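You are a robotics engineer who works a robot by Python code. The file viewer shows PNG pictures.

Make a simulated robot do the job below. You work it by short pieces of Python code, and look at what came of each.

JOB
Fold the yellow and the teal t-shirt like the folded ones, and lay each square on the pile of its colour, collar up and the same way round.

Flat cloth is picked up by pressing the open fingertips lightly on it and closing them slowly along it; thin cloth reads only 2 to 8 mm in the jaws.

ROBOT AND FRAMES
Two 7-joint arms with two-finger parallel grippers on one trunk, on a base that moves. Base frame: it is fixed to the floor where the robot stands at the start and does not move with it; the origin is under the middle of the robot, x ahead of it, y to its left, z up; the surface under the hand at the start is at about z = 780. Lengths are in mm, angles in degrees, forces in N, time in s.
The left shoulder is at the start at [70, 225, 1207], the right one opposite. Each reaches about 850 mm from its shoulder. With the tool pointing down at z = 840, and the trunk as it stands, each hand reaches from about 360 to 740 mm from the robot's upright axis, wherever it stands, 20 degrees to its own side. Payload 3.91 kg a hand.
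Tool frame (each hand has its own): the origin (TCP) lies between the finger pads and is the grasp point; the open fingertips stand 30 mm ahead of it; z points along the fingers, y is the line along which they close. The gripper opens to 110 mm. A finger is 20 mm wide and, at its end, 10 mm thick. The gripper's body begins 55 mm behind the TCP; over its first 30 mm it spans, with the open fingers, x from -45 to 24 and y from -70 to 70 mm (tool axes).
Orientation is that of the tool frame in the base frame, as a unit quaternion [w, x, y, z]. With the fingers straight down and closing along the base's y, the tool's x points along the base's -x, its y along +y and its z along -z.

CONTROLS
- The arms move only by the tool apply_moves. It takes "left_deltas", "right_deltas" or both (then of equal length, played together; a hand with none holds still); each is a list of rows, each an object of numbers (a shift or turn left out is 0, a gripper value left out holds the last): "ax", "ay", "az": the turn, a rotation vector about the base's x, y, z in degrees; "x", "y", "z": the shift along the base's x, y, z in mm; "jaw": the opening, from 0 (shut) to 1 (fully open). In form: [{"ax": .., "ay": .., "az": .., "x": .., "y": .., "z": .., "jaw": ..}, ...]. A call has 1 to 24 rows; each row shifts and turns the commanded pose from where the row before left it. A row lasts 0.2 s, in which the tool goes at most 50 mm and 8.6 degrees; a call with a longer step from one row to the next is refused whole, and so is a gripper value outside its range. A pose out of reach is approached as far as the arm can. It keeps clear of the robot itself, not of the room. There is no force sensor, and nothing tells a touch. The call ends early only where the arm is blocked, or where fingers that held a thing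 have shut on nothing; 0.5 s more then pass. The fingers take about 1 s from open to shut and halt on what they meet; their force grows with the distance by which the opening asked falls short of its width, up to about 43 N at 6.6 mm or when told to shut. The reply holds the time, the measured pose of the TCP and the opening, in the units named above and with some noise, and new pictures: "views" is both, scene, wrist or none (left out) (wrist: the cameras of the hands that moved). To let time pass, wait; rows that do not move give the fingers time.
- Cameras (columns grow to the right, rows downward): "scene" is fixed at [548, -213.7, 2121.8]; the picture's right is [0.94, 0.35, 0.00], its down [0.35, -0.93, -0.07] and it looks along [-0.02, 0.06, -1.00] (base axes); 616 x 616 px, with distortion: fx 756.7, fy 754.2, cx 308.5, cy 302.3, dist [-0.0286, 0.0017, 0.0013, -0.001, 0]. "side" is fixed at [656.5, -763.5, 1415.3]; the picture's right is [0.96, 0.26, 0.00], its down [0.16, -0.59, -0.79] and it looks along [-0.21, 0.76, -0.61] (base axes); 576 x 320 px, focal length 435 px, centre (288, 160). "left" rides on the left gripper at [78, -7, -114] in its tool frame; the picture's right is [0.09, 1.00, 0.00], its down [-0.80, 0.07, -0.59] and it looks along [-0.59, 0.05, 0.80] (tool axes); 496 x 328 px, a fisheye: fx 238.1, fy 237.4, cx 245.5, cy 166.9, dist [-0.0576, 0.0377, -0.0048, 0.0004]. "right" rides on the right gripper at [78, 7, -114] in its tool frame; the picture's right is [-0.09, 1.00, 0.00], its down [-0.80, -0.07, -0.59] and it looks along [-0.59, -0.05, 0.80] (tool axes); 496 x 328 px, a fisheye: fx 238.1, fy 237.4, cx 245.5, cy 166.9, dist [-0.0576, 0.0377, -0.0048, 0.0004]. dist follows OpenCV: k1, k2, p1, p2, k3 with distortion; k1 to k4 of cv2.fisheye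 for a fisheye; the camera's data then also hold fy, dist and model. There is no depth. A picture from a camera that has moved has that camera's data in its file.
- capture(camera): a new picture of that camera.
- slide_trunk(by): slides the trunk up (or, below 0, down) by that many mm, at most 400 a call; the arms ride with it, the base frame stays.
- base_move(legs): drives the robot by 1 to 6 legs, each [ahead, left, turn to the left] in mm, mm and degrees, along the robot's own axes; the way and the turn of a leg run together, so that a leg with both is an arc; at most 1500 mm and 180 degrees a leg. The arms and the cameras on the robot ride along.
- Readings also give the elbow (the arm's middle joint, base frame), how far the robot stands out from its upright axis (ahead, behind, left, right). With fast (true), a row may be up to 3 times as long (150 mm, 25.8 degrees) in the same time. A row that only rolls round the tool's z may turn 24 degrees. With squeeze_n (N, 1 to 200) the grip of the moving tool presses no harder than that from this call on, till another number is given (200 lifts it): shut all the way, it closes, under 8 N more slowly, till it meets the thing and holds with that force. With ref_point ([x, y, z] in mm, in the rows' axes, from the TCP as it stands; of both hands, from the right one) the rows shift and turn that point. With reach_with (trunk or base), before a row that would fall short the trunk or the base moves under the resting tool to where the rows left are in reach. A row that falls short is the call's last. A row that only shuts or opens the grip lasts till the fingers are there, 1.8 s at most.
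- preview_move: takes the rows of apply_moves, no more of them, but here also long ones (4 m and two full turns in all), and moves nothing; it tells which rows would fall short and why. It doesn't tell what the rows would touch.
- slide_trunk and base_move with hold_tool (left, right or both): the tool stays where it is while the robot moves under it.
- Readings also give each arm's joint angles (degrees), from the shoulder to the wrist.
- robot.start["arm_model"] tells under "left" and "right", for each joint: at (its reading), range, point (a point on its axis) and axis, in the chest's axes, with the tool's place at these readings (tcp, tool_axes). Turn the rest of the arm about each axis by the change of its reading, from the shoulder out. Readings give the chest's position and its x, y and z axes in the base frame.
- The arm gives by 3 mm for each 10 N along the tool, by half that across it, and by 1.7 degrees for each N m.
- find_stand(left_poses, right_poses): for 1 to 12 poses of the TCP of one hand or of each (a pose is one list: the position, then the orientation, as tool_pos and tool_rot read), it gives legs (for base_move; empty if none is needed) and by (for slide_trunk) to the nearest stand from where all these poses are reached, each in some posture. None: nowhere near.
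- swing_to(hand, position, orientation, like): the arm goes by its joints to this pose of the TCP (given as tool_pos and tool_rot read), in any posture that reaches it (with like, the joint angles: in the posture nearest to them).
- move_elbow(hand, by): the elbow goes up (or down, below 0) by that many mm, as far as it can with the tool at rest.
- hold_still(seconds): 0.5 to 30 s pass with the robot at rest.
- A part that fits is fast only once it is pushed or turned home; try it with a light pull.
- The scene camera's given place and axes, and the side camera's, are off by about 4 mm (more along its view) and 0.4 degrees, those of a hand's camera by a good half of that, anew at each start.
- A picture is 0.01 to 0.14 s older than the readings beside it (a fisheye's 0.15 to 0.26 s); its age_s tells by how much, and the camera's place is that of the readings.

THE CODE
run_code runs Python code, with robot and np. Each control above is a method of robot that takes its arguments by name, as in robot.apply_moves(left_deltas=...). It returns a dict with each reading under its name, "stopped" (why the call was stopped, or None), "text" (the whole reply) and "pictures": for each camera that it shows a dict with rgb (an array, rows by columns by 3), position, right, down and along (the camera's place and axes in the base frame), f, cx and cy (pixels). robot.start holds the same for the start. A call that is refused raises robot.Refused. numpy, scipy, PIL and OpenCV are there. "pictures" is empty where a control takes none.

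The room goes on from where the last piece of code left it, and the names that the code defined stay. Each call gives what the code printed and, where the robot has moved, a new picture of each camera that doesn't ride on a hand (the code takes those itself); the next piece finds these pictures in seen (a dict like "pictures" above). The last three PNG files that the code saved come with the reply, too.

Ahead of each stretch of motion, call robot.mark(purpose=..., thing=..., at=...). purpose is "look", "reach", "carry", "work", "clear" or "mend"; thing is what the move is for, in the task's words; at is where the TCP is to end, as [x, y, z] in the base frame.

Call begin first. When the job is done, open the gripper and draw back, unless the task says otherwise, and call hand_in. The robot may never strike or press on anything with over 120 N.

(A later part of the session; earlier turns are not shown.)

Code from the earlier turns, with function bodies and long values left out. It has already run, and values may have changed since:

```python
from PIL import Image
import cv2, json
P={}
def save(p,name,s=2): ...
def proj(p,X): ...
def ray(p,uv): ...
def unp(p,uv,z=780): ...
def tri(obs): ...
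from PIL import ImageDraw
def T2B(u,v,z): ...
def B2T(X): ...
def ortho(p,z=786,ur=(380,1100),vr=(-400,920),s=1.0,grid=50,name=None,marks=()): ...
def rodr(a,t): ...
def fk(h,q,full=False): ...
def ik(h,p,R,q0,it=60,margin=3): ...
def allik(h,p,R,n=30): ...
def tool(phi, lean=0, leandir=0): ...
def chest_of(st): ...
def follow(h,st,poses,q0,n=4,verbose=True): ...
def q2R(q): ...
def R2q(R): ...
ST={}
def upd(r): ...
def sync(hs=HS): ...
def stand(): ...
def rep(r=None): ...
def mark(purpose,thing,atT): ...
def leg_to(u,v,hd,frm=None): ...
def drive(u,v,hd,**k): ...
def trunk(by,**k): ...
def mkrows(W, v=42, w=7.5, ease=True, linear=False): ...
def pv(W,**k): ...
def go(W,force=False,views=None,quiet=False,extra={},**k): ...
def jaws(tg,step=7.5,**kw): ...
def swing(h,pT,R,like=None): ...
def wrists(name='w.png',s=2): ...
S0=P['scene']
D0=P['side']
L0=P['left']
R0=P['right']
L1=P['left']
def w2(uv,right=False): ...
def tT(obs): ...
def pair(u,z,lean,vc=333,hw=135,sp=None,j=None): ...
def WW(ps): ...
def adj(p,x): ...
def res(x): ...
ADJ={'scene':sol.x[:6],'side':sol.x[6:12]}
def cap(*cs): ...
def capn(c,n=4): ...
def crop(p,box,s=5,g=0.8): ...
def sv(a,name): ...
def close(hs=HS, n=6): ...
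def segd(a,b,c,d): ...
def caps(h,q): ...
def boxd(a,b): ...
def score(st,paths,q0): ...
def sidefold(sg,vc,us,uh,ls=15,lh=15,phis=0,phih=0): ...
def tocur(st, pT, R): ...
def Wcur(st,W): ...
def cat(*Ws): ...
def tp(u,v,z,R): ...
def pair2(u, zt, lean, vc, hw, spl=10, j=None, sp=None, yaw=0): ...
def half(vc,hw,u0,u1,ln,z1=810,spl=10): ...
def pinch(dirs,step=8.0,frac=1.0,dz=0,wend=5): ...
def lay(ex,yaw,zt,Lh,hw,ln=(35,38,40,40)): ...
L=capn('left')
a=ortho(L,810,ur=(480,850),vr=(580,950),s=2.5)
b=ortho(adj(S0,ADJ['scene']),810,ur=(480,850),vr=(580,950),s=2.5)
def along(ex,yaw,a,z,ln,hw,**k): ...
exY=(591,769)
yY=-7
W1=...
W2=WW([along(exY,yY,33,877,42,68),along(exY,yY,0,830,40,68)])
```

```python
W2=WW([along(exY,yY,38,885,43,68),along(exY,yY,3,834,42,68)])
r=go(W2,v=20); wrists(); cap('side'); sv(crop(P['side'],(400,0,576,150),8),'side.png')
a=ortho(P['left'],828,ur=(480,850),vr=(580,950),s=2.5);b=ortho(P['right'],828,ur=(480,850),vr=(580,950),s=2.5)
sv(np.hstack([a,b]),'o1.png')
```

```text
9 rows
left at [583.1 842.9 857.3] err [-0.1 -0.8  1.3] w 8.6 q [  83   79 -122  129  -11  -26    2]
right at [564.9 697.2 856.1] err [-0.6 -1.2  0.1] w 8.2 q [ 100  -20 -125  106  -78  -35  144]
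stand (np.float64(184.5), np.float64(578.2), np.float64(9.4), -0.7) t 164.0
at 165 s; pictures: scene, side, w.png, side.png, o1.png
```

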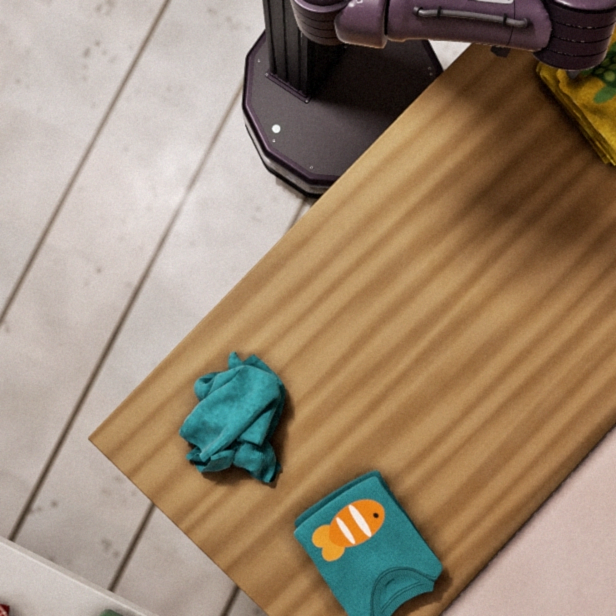

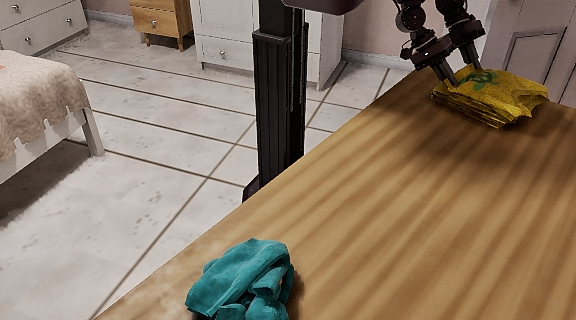

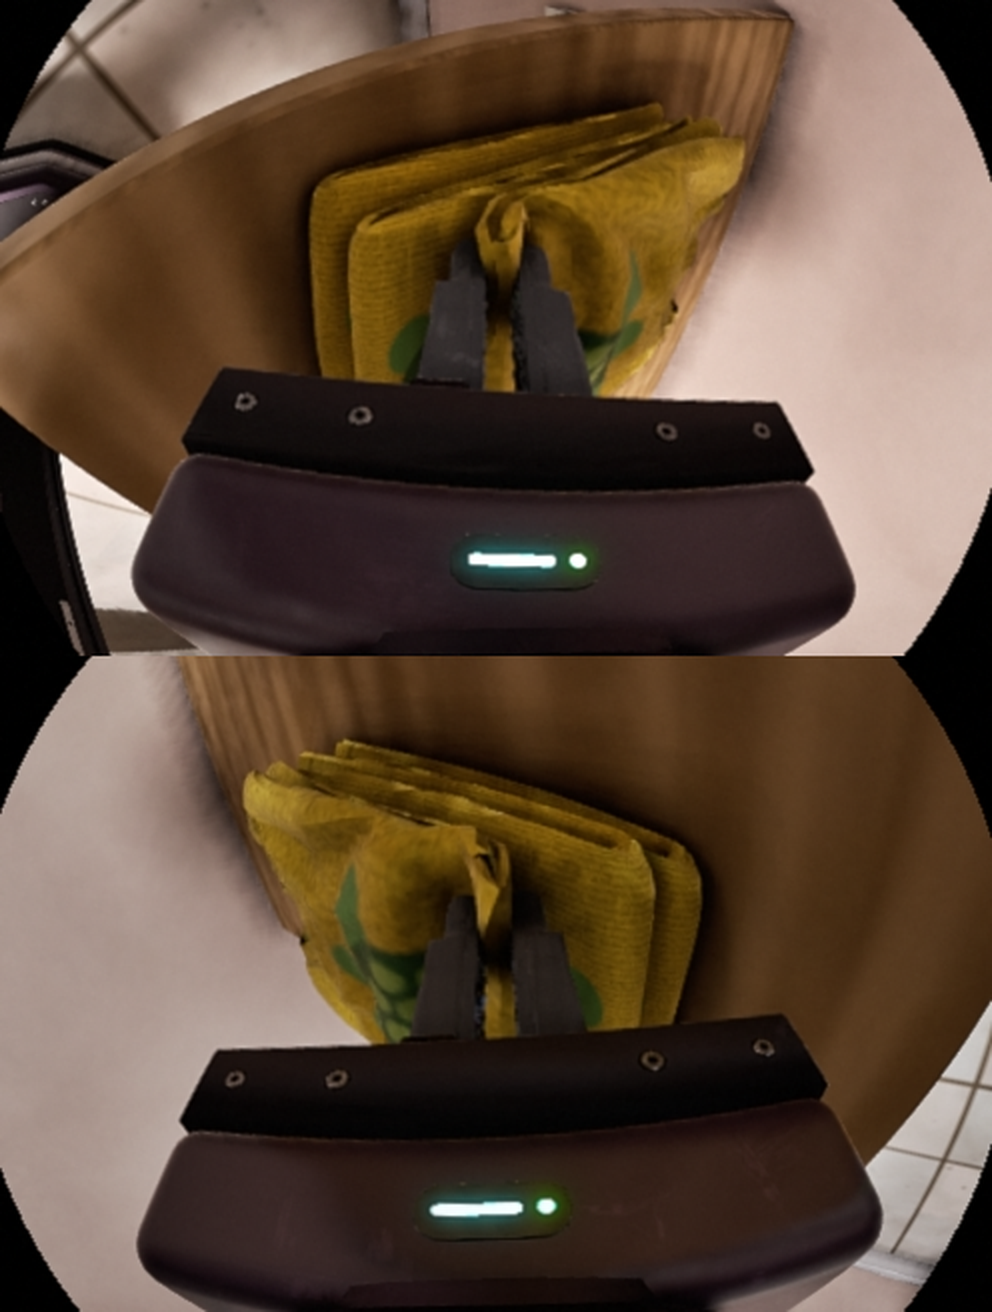

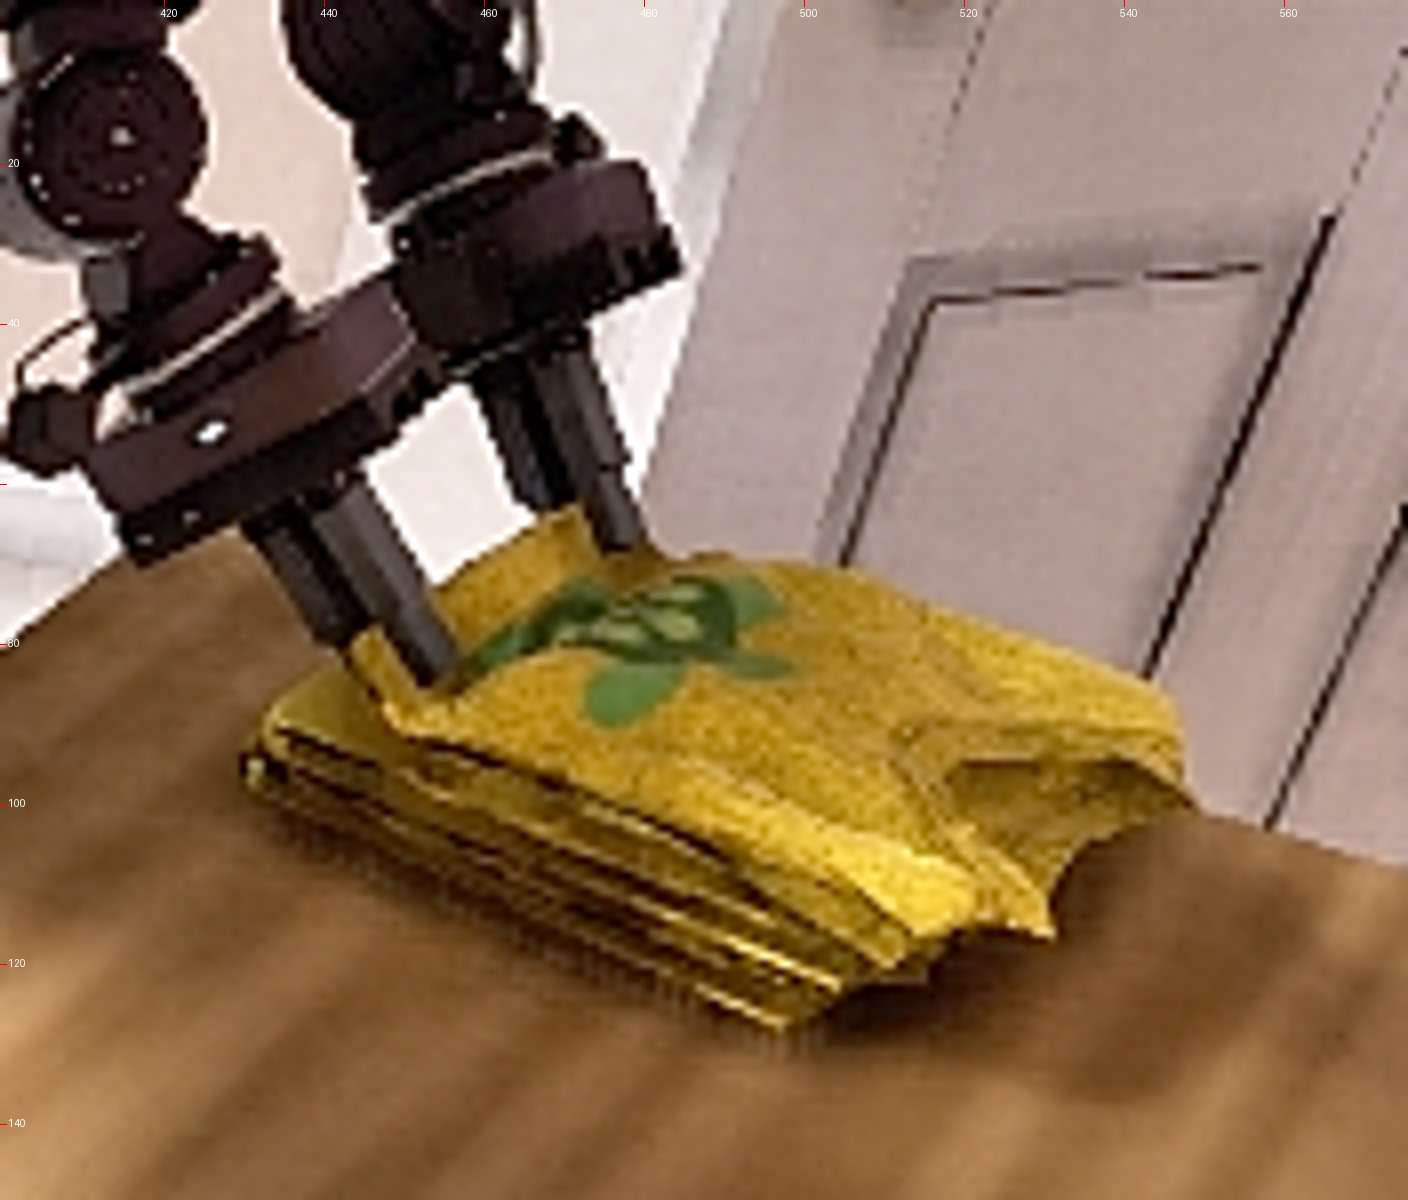

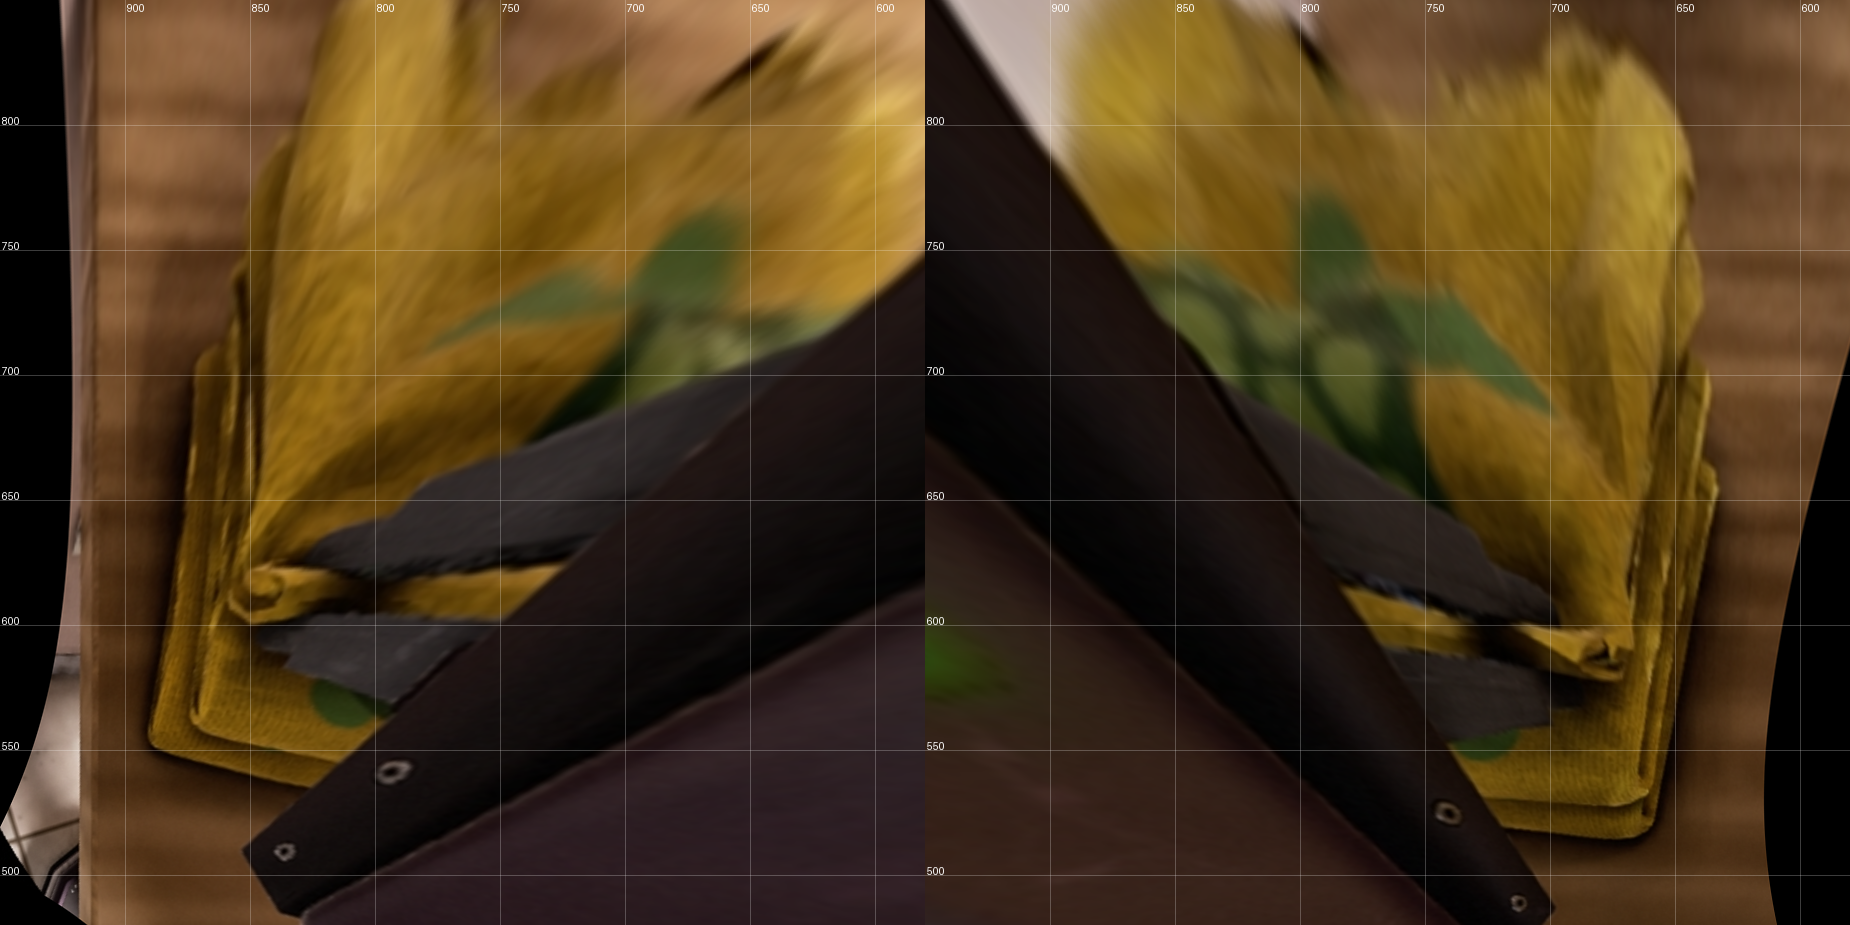

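```python
for z in (818,826,834): print(z,[B2T(unp(P['side'],uv,z)).round() for uv in [(531,116.5),(549,100.5),(512,120)]])
r=go(WW([along(exY,yY,-7,834,42,68)]),v=6,ease=False)
mark('clear','yellow t-shirt',(500,700,920))
W=WW([along(exY,yY,-8,838,42,68,j=24,sp=1.4),along(exY,yY,-30,843,42,68,j=26,sp=10),along(exY,yY,-62,862,36,68,j=26,sp=18),along(exY,yY,-60,930,22,72,j=26)])
print(pv(W,v=28))
r=go(W,v=28); wrists(); cap('side'); sv(crop(P['side'],(400,0,576,150),8),'side.png')
a=ortho(P['left'],828,ur=(480,850),vr=(580,950),s=2.5);b=ortho(P['right'],828,ur=(480,850),vr=(580,950),s=2.5)
sv(np.hstack([a,b]),'o1.png')
```

```text
818 [array([803., 691., 818.]), array([819., 808., 818.]), array([769., 644., 818.])]
826 [array([804., 676., 826.]), array([820., 791., 826.]), array([771., 629., 826.])]
834 [array([805., 661., 834.]), array([821., 774., 834.]), array([773., 615., 834.])]
2 rows
left at [573.5 843.7 857.2] err [ 0.1 -1.2  1.2] w 8.6 q [  82   80 -123  130  -10  -26    1]
right at [554.6 698.8 856.6] err [-0.9 -0.8  0.6] w 8.2 q [  98  -21 -124  106  -82  -36  146]
stand (np.float64(184.5), np.float64(578.2), np.float64(9.4), 0.7) t 169.4
(11, "right hand would fall short: row 5, 6 (row 5: the arm would meet the robot's body; short by 10.0 mm and 0.0 degrees; another posture of the arm reaches the last pose; with reach_with the robot looks for a place from which the rows are in reach)")
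PREVIEW 11 right hand would fall short: row 5, 6 (row 5: the arm would meet the robot's body; short by 10.0 mm and 0.0 degrees; another posture of the arm reaches the last pose; with reach_with the robot looks for a place from which the rows are in reach)
Traceback (most recent call last):
  File "code61", line 7, in <module>
    r=go(W,v=28); wrists(); cap('side'); sv(crop(P['side'],(400,0,576,150),8),'side.png')
  File "code7", line 85, in go
    if not force: raise RuntimeError('not reachable')
                  ^^^^^^^^^^^^^^^^^^^^^^^^^^^^^^^^^^^
RuntimeError: not reachable
at 170 s; pictures: scene, side
```

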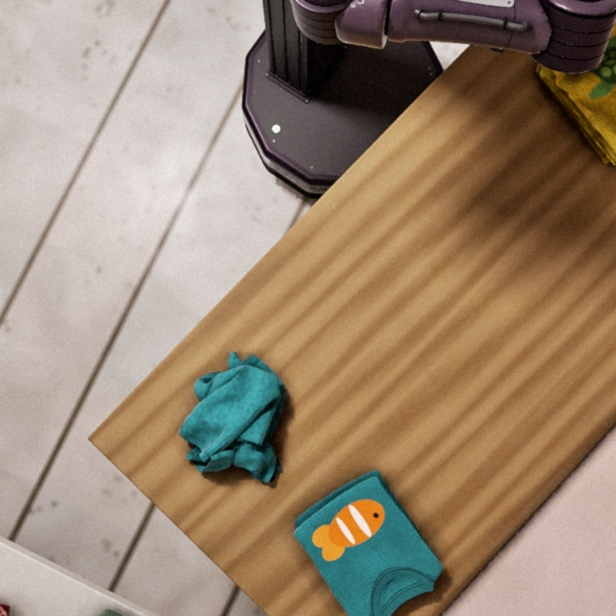

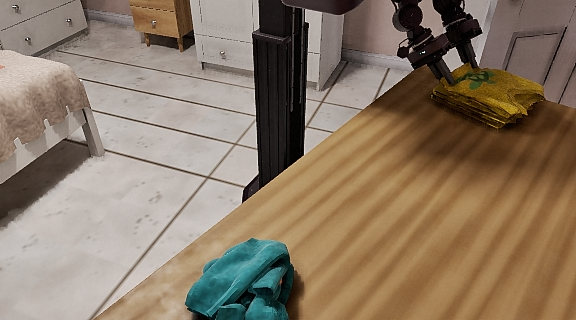

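```python
Wa=WW([along(exY,yY,-14,834,38,68)])
W=WW([along(exY,yY,-15,838,38,68,j=24,sp=1.4),along(exY,yY,-36,843,33,68,j=26,sp=10),along(exY,yY,-64,860,23,68,j=26,sp=18),along(exY,yY,-58,930,12,72,j=26)])
n,t=pv(cat(Wa,W),v=28); print(n,t)
assert t=='every row is in reach'
r=go(Wa,v=5,ease=False)
r=go(W,v=28); wrists(); cap('side'); sv(crop(P['side'],(400,0,576,150),8),'side.png')
a=ortho(P['left'],832,ur=(480,850),vr=(580,950),s=2.5);b=ortho(P['right'],832,ur=(480,850),vr=(580,950),s=2.5)
sv(np.hstack([a,b]),'o1.png')
```

```text
11 every row is in reach
2 rows
left at [568.  844.4 858.9] err [ 0.1 -1.2  1.6] w 8.6 q [  84   80 -121  130  -18  -26    6]
right at [550.4 699.3 858.1] err [ 0.3 -1.   0.8] w 8.2 q [  98  -18 -122  107  -79  -34  143]
stand (np.float64(184.5), np.float64(578.1), np.float64(9.4), 0.7) t 170.4
11 rows
left at [536.8 851.6 958.9] err [ 0.1 -1.9  0. ] w 26.5 q [ 105   72 -104  132  -71    2   43]
right at [518.3 698.9 958.5] err [ 0.4 -1.3 -0.4] w 26.1 q [ 112    3 -104  118  -69   -3  130]
stand (np.float64(184.5), np.float64(578.2), np.float64(9.4), 0.9) t 173.7
at 174 s; pictures: scene, side, w.png, side.png, o1.png
```

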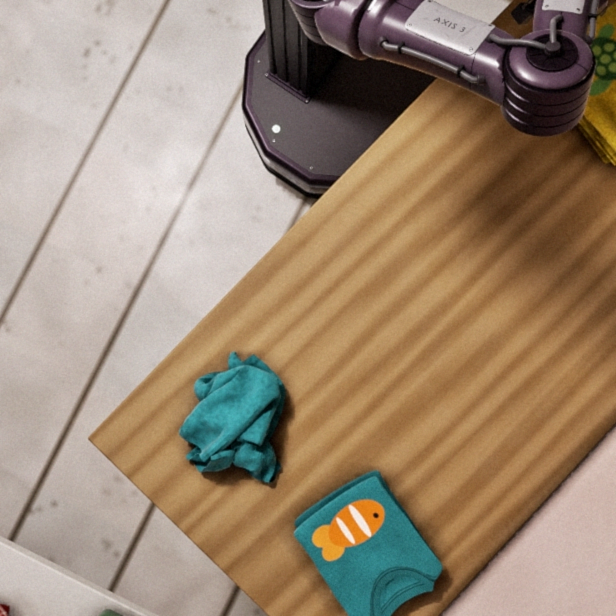

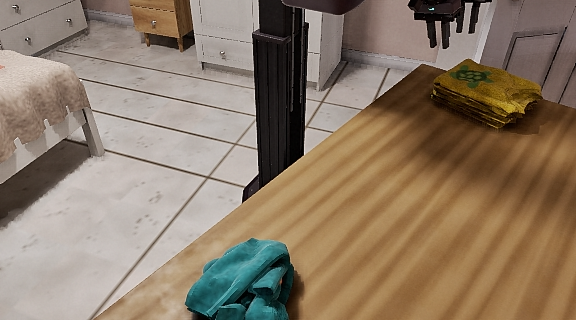

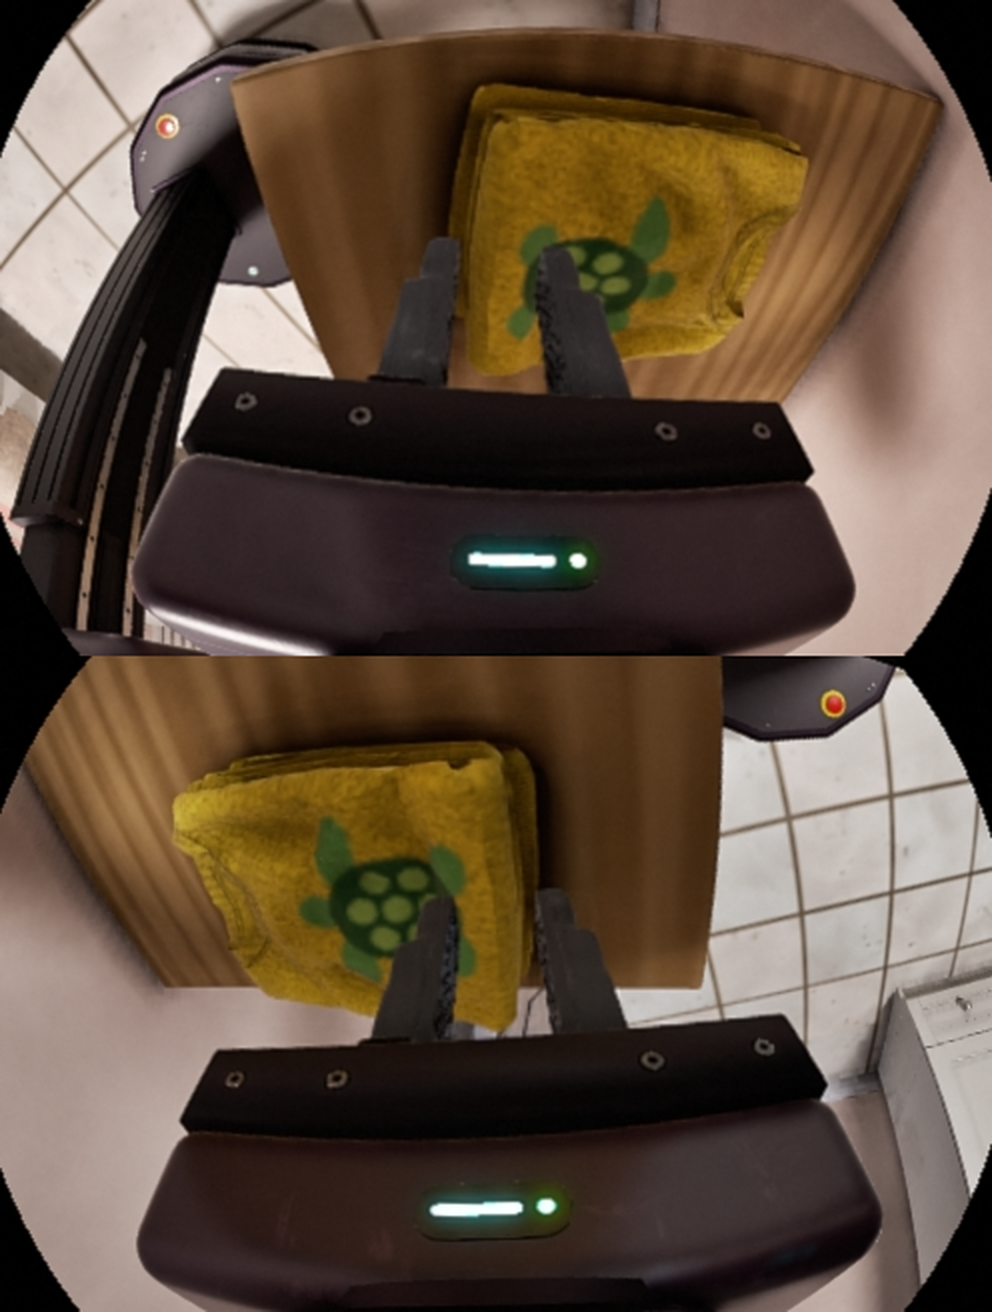

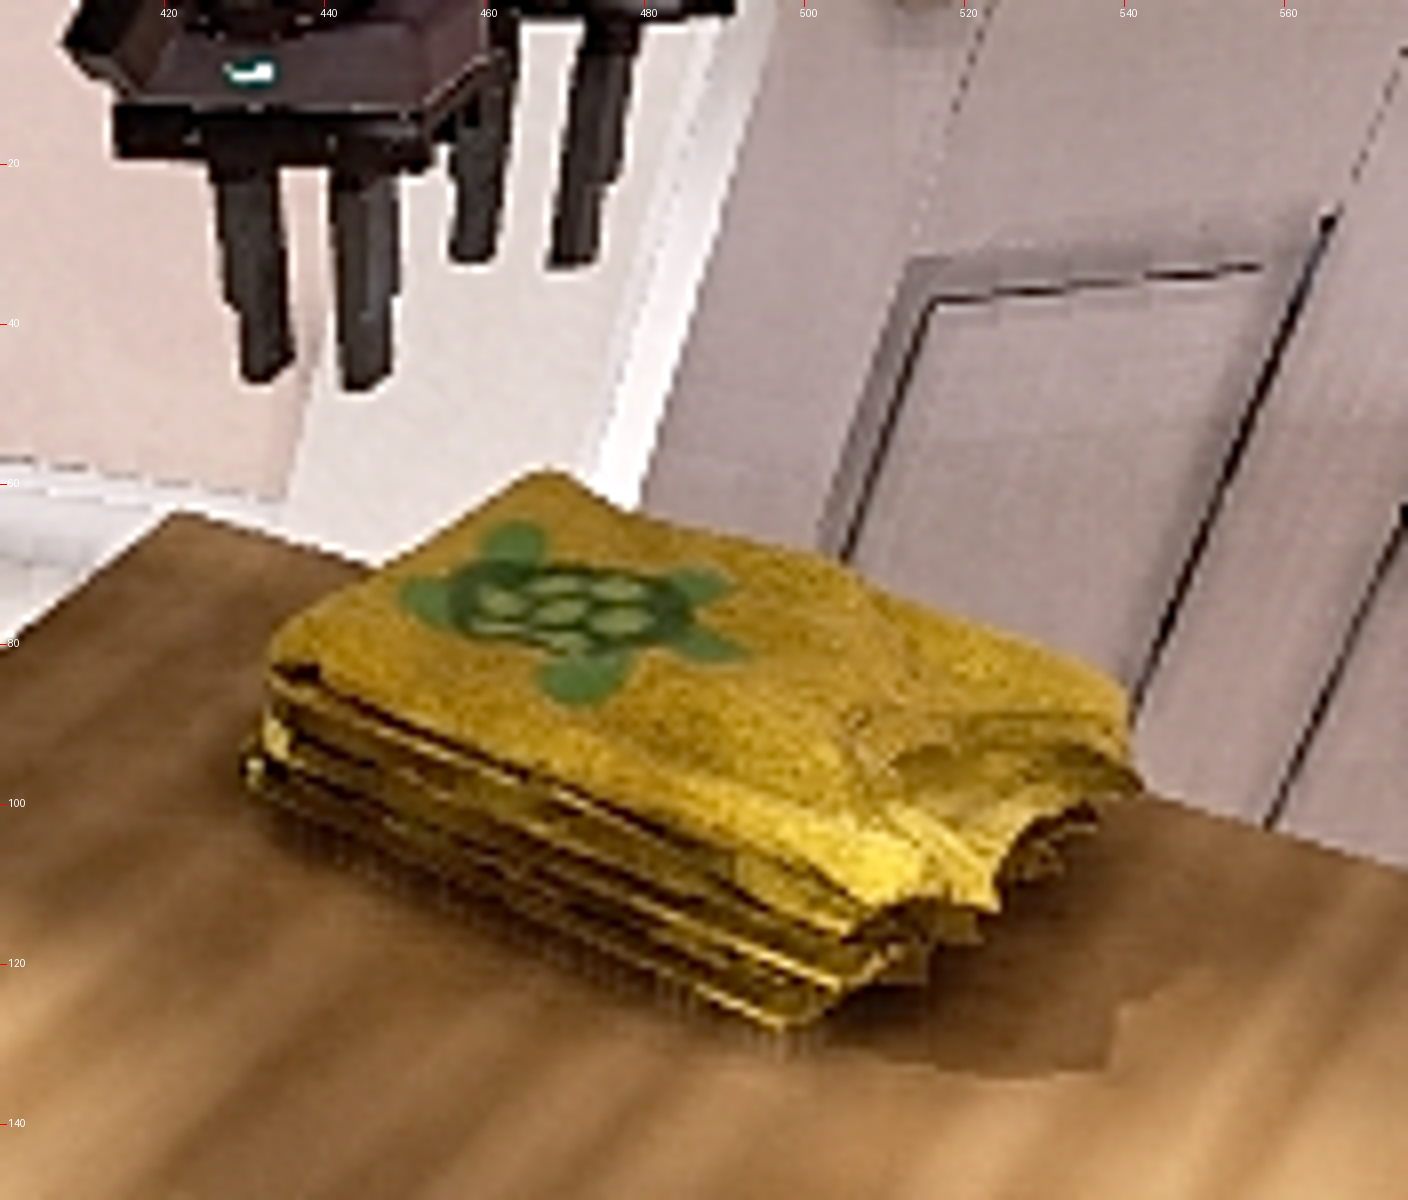

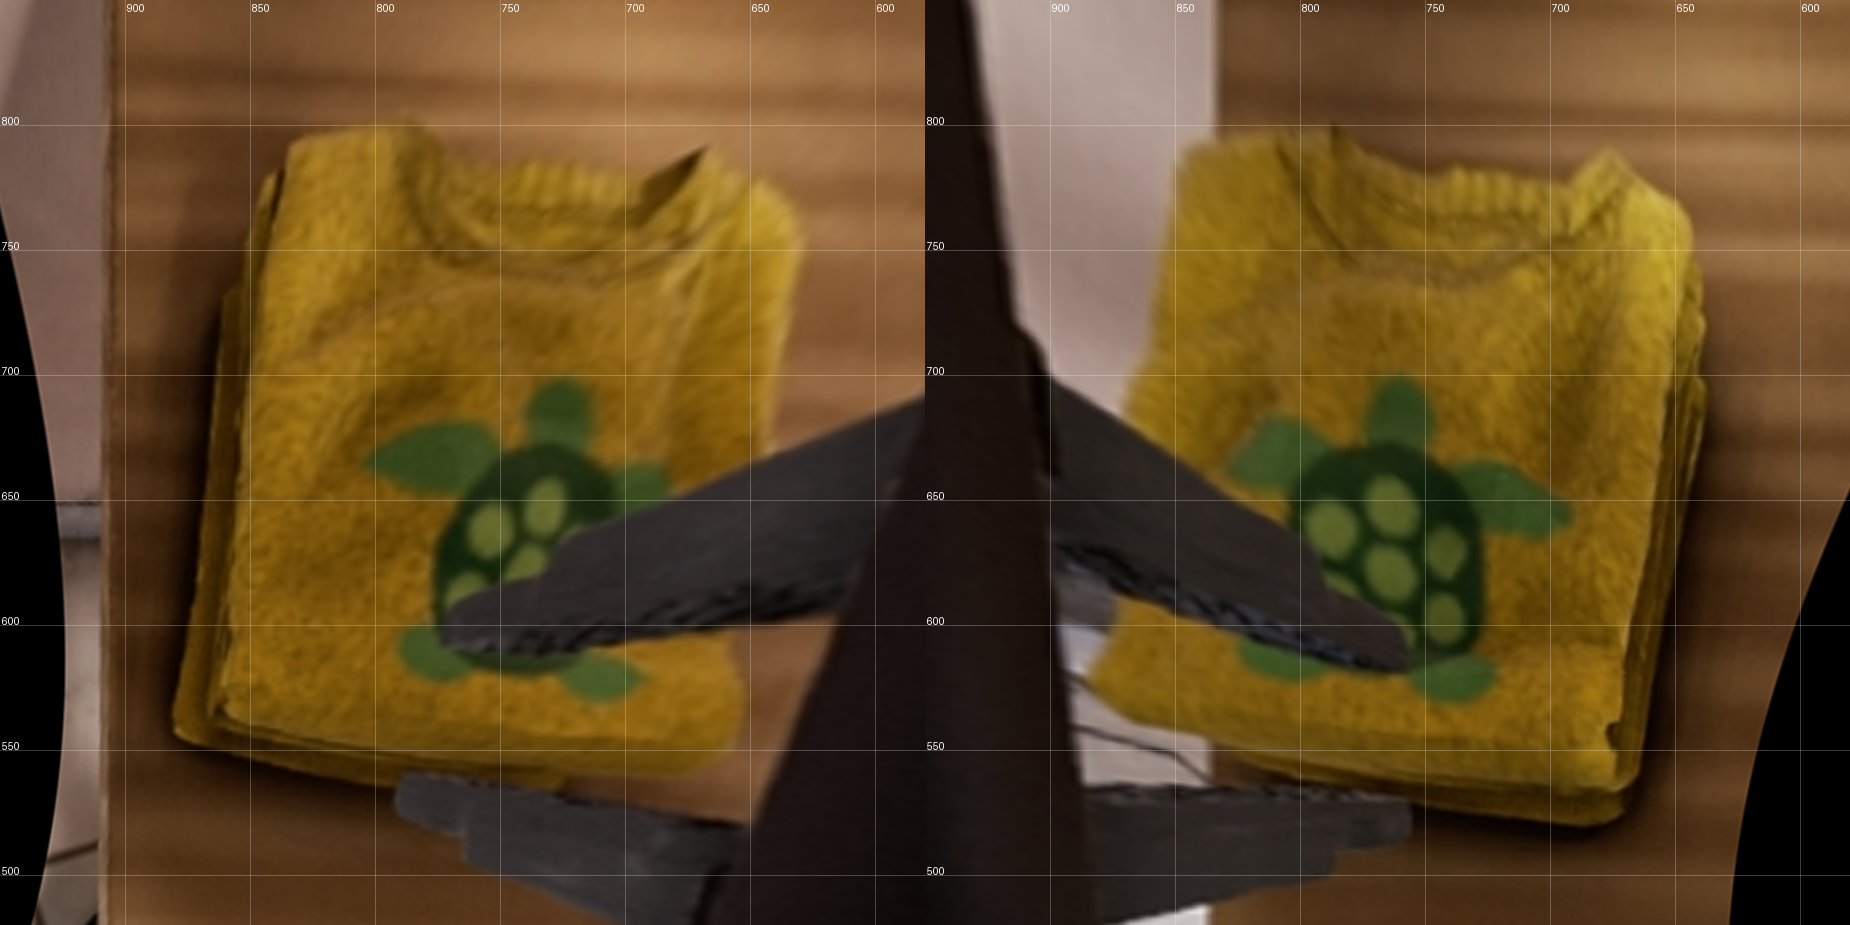

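```python
L=capn('left');Rr=capn('right');D=capn('side')
def fromortho(p,u,v,z): return (p,proj(p,T2B(u,v,z)))
for n,a,b in [('head',(699,726),(700,761)),('spot',(645,733),(648,764)),('Lfin',(664,805),(661,830)),('Rrear',(578,692),(580,722)),('Rtip',(791,667),(791,676)),('Ltip',(803,786),(800,786)),('collar front',(737,712),(737,740))]:
    print(n,tT([fromortho(L,*a,832),fromortho(Rr,*b,832)]))
```

```text
head (array([681.4, 747.3, 852.2]), [array([-0.7, -0.3]), array([-0.7,  0.3])])
spot (array([634.5, 751.1, 850.2]), [array([-0.2, -0.1]), array([-0.2,  0. ])])
Lfin (array([651.6, 816. , 847. ]), [array([-1.8, -0.6]), array([-1.5,  0.5])])
Rrear (array([572.8, 712.9, 849.5]), [array([-0.5, -0.1]), array([-0.7,  0.1])])
Rtip (array([783.9, 674.3, 837.4]), [array([-0.1, -0.1]), array([-0.2,  0.1])])
Ltip (array([801.7, 786.5, 831.9]), [array([-0.5, -0.3]), array([-0.4,  0.2])])
collar front (array([719.6, 730.5, 848.3]), [array([-0.6, -0.3]), array([-0.7,  0.3])])
at 174 s; pictures: none, as the robot has not moved
```

```python
mark('reach','teal t-shirt',(600,-150,900))
r=drive(190,70,0)
W={'right':[((560,20,975),tool(235),45),((620,-150,960),tool(190),60)],'left':[((570,270,975),tool(105),45),((600,200,980),tool(130),60)]}
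print(pv(W))
r=go(W)
for c in('left','right','side','scene'): capn(c)
save(P['right'],'w.png',3)
sv(crop(P['side'],(170,220,320,320),9),'side.png')
```

```text
left at [580.6 294.4 958.2] err [0. 0. 0.] w 26.5 q [ 105   72 -104  132  -71    2   43]
right at [538.4 145.9 957.6] err [0. 0. 0.] w 26.1 q [ 112    3 -104  118  -69   -3  130]
stand (np.float64(194.0), np.float64(76.2), np.float64(0.2), 0.9) t 176.8
(12, 'every row is in reach')
12 rows
left at [600.2 200.2 981.2] err [0.2 0.2 1.2] w 60.5 q [ 118   35 -114  119  -73   16  121]
right at [ 620.3 -150.6  961.2] err [ 0.3 -0.6  1.2] w 60.5 q [ 121   51 -124  118  -73   12  144]
stand (np.float64(194.1), np.float64(75.7), np.float64(0.2), 0.9) t 180.6
at 181 s; pictures: scene, side, w.png, side.png
```

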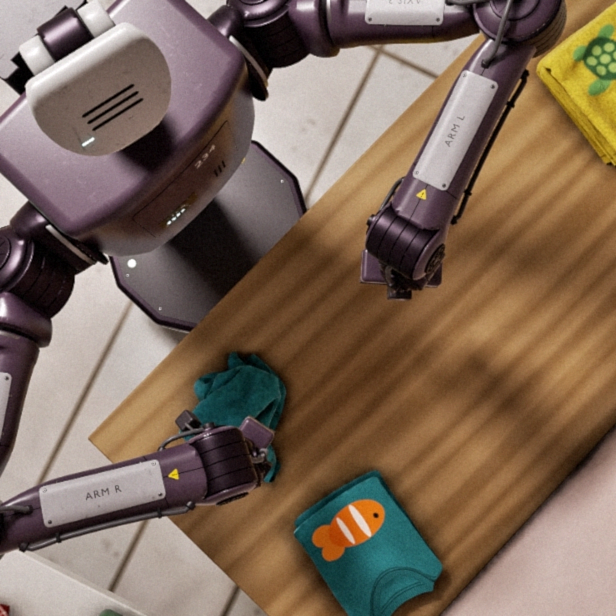

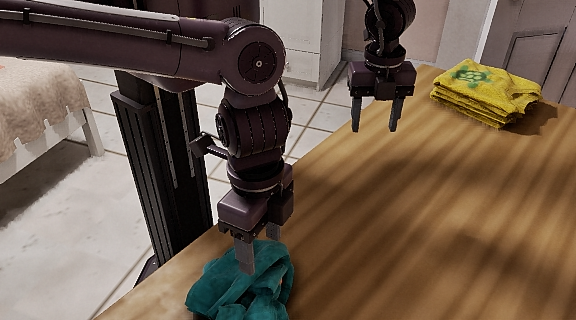

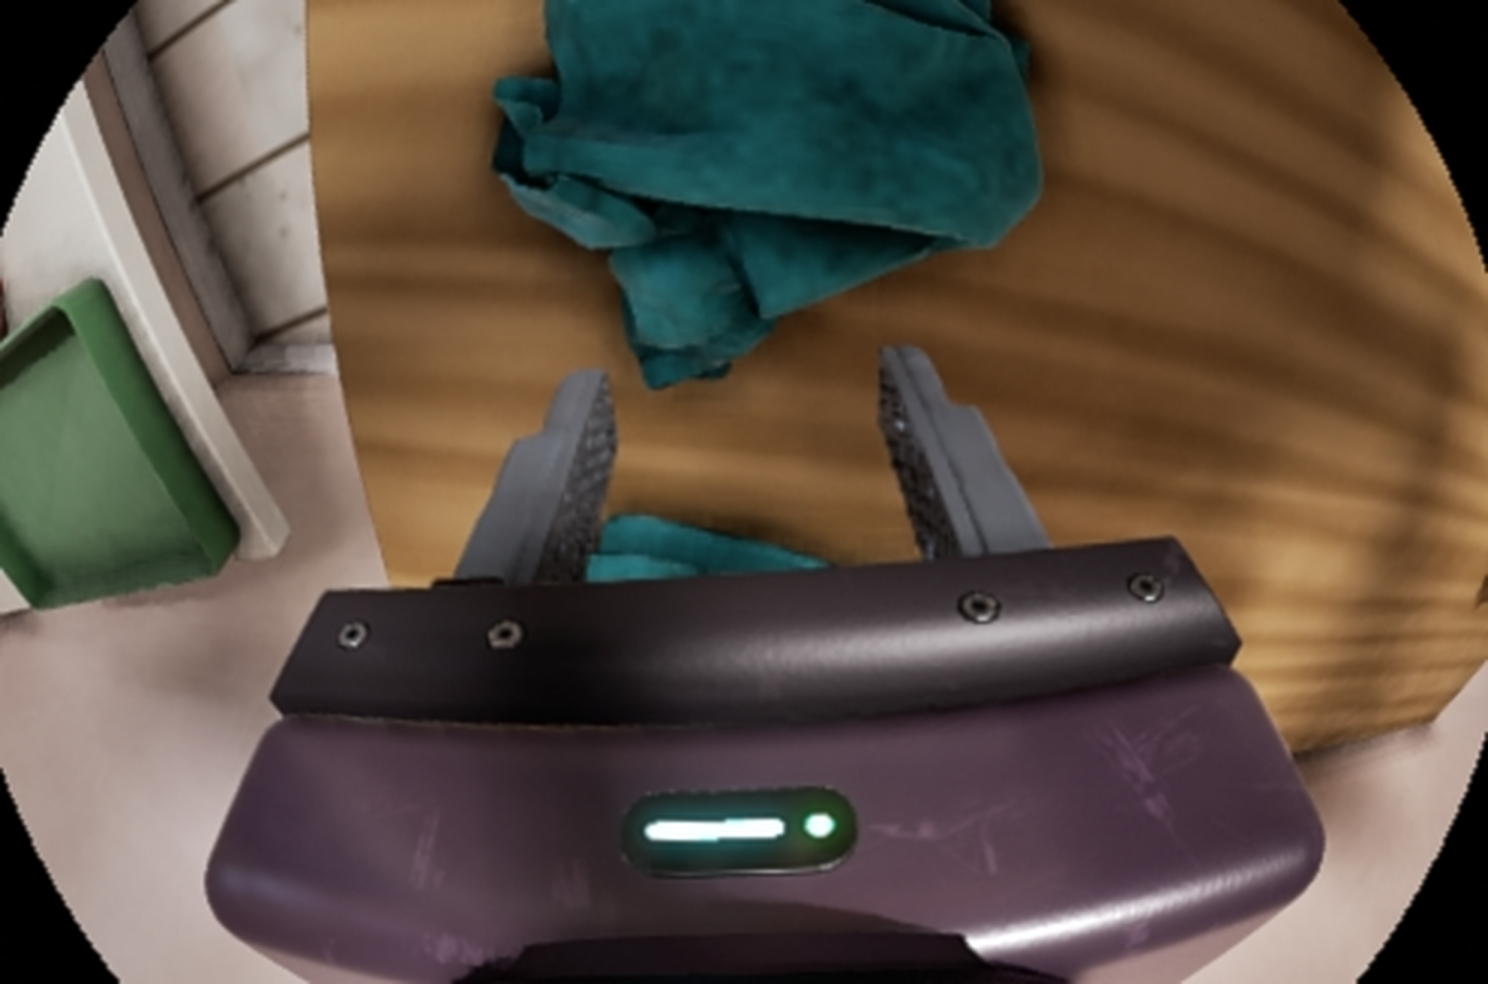

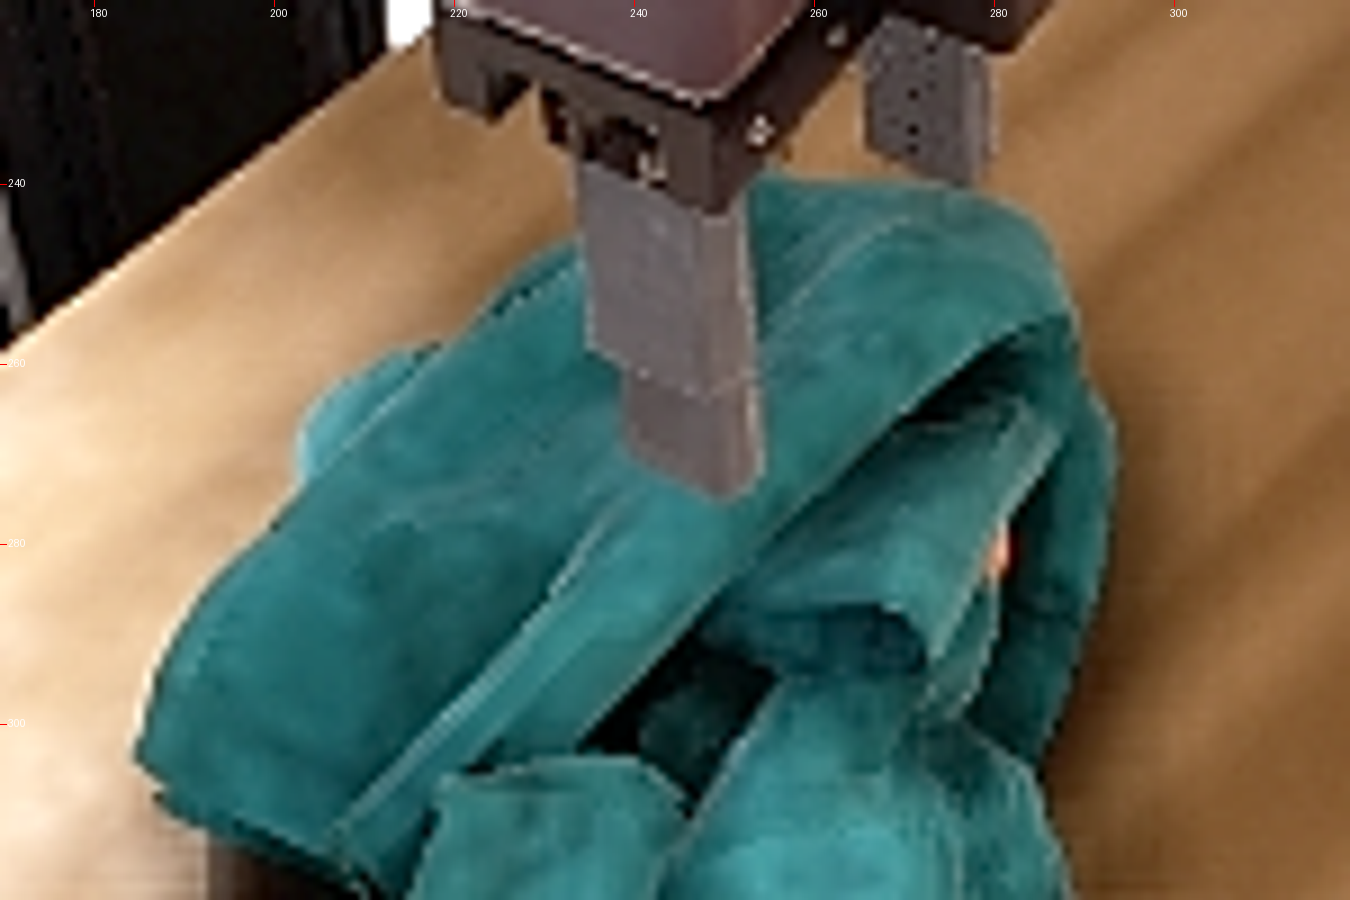

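```python
def capf(c,n=8):
    ims=[]
    for i in range(n): cap(c); ims.append(P[c]['rgb'].astype(np.float32))
    P[c]=dict(P[c]); P[c]['flt']=np.mean(ims,0); P[c]['rgb']=P[c]['flt'].round().astype(np.uint8); return P[c]
def enh(p,box,s=5,sig=6,k=2.0):
    x0,y0,x1,y1=box; a=p.get('flt',p['rgb']).astype(np.float32)
    g=np.log(a[...,1]+a[...,2]+8); hp=g-cv2.GaussianBlur(g,(0,0),sig)
    teal=((a[...,1]-a[...,0])>0.25*a[...,1])&((a[...,2]-a[...,0])>0.2*a[...,2])
    m=teal.astype(np.float32); bl=cv2.GaussianBlur(g*m,(0,0),sig)/(cv2.GaussianBlur(m,(0,0),sig)+1e-4)
    mean=g[teal].mean() if teal.any() else 5
    v=np.clip(0.55+k*(g-bl)+0.35*(bl-mean),0,1)
    out=np.where(teal[...,None],np.stack([v*.85,v,v],-1)*255,a*.75)[y0:y1,x0:x1]
    im=Image.fromarray(out.clip(0,255).astype(np.uint8)).resize(((x1-x0)*s,(y1-y0)*s),Image.BICUBIC); d=ImageDraw.Draw(im)
    for x in range((x0//20+1)*20,x1,20): d.line([((x-x0+.5)*s,0),((x-x0+.5)*s,6)],fill='red'); d.text(((x-x0)*s,7),str(x),fill='yellow')
    for y in range((y0//20+1)*20,y1,20): d.line([(0,(y-y0+.5)*s),(6,(y-y0+.5)*s)],fill='red'); d.text((8,(y-y0)*s-3),str(y),fill='yellow')
    return np.array(im)
capf('right');capf('left')
sv(enh(P['right'],(150,0,360,140),7,k=1.3),'w.png')
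sv(enh(R0,(115,15,270,145),8,k=1.2),'w2.png')
save(P['left'],'w3.png',2)
```

```text
at 181 s; pictures: w.png, w2.png, w3.png
```

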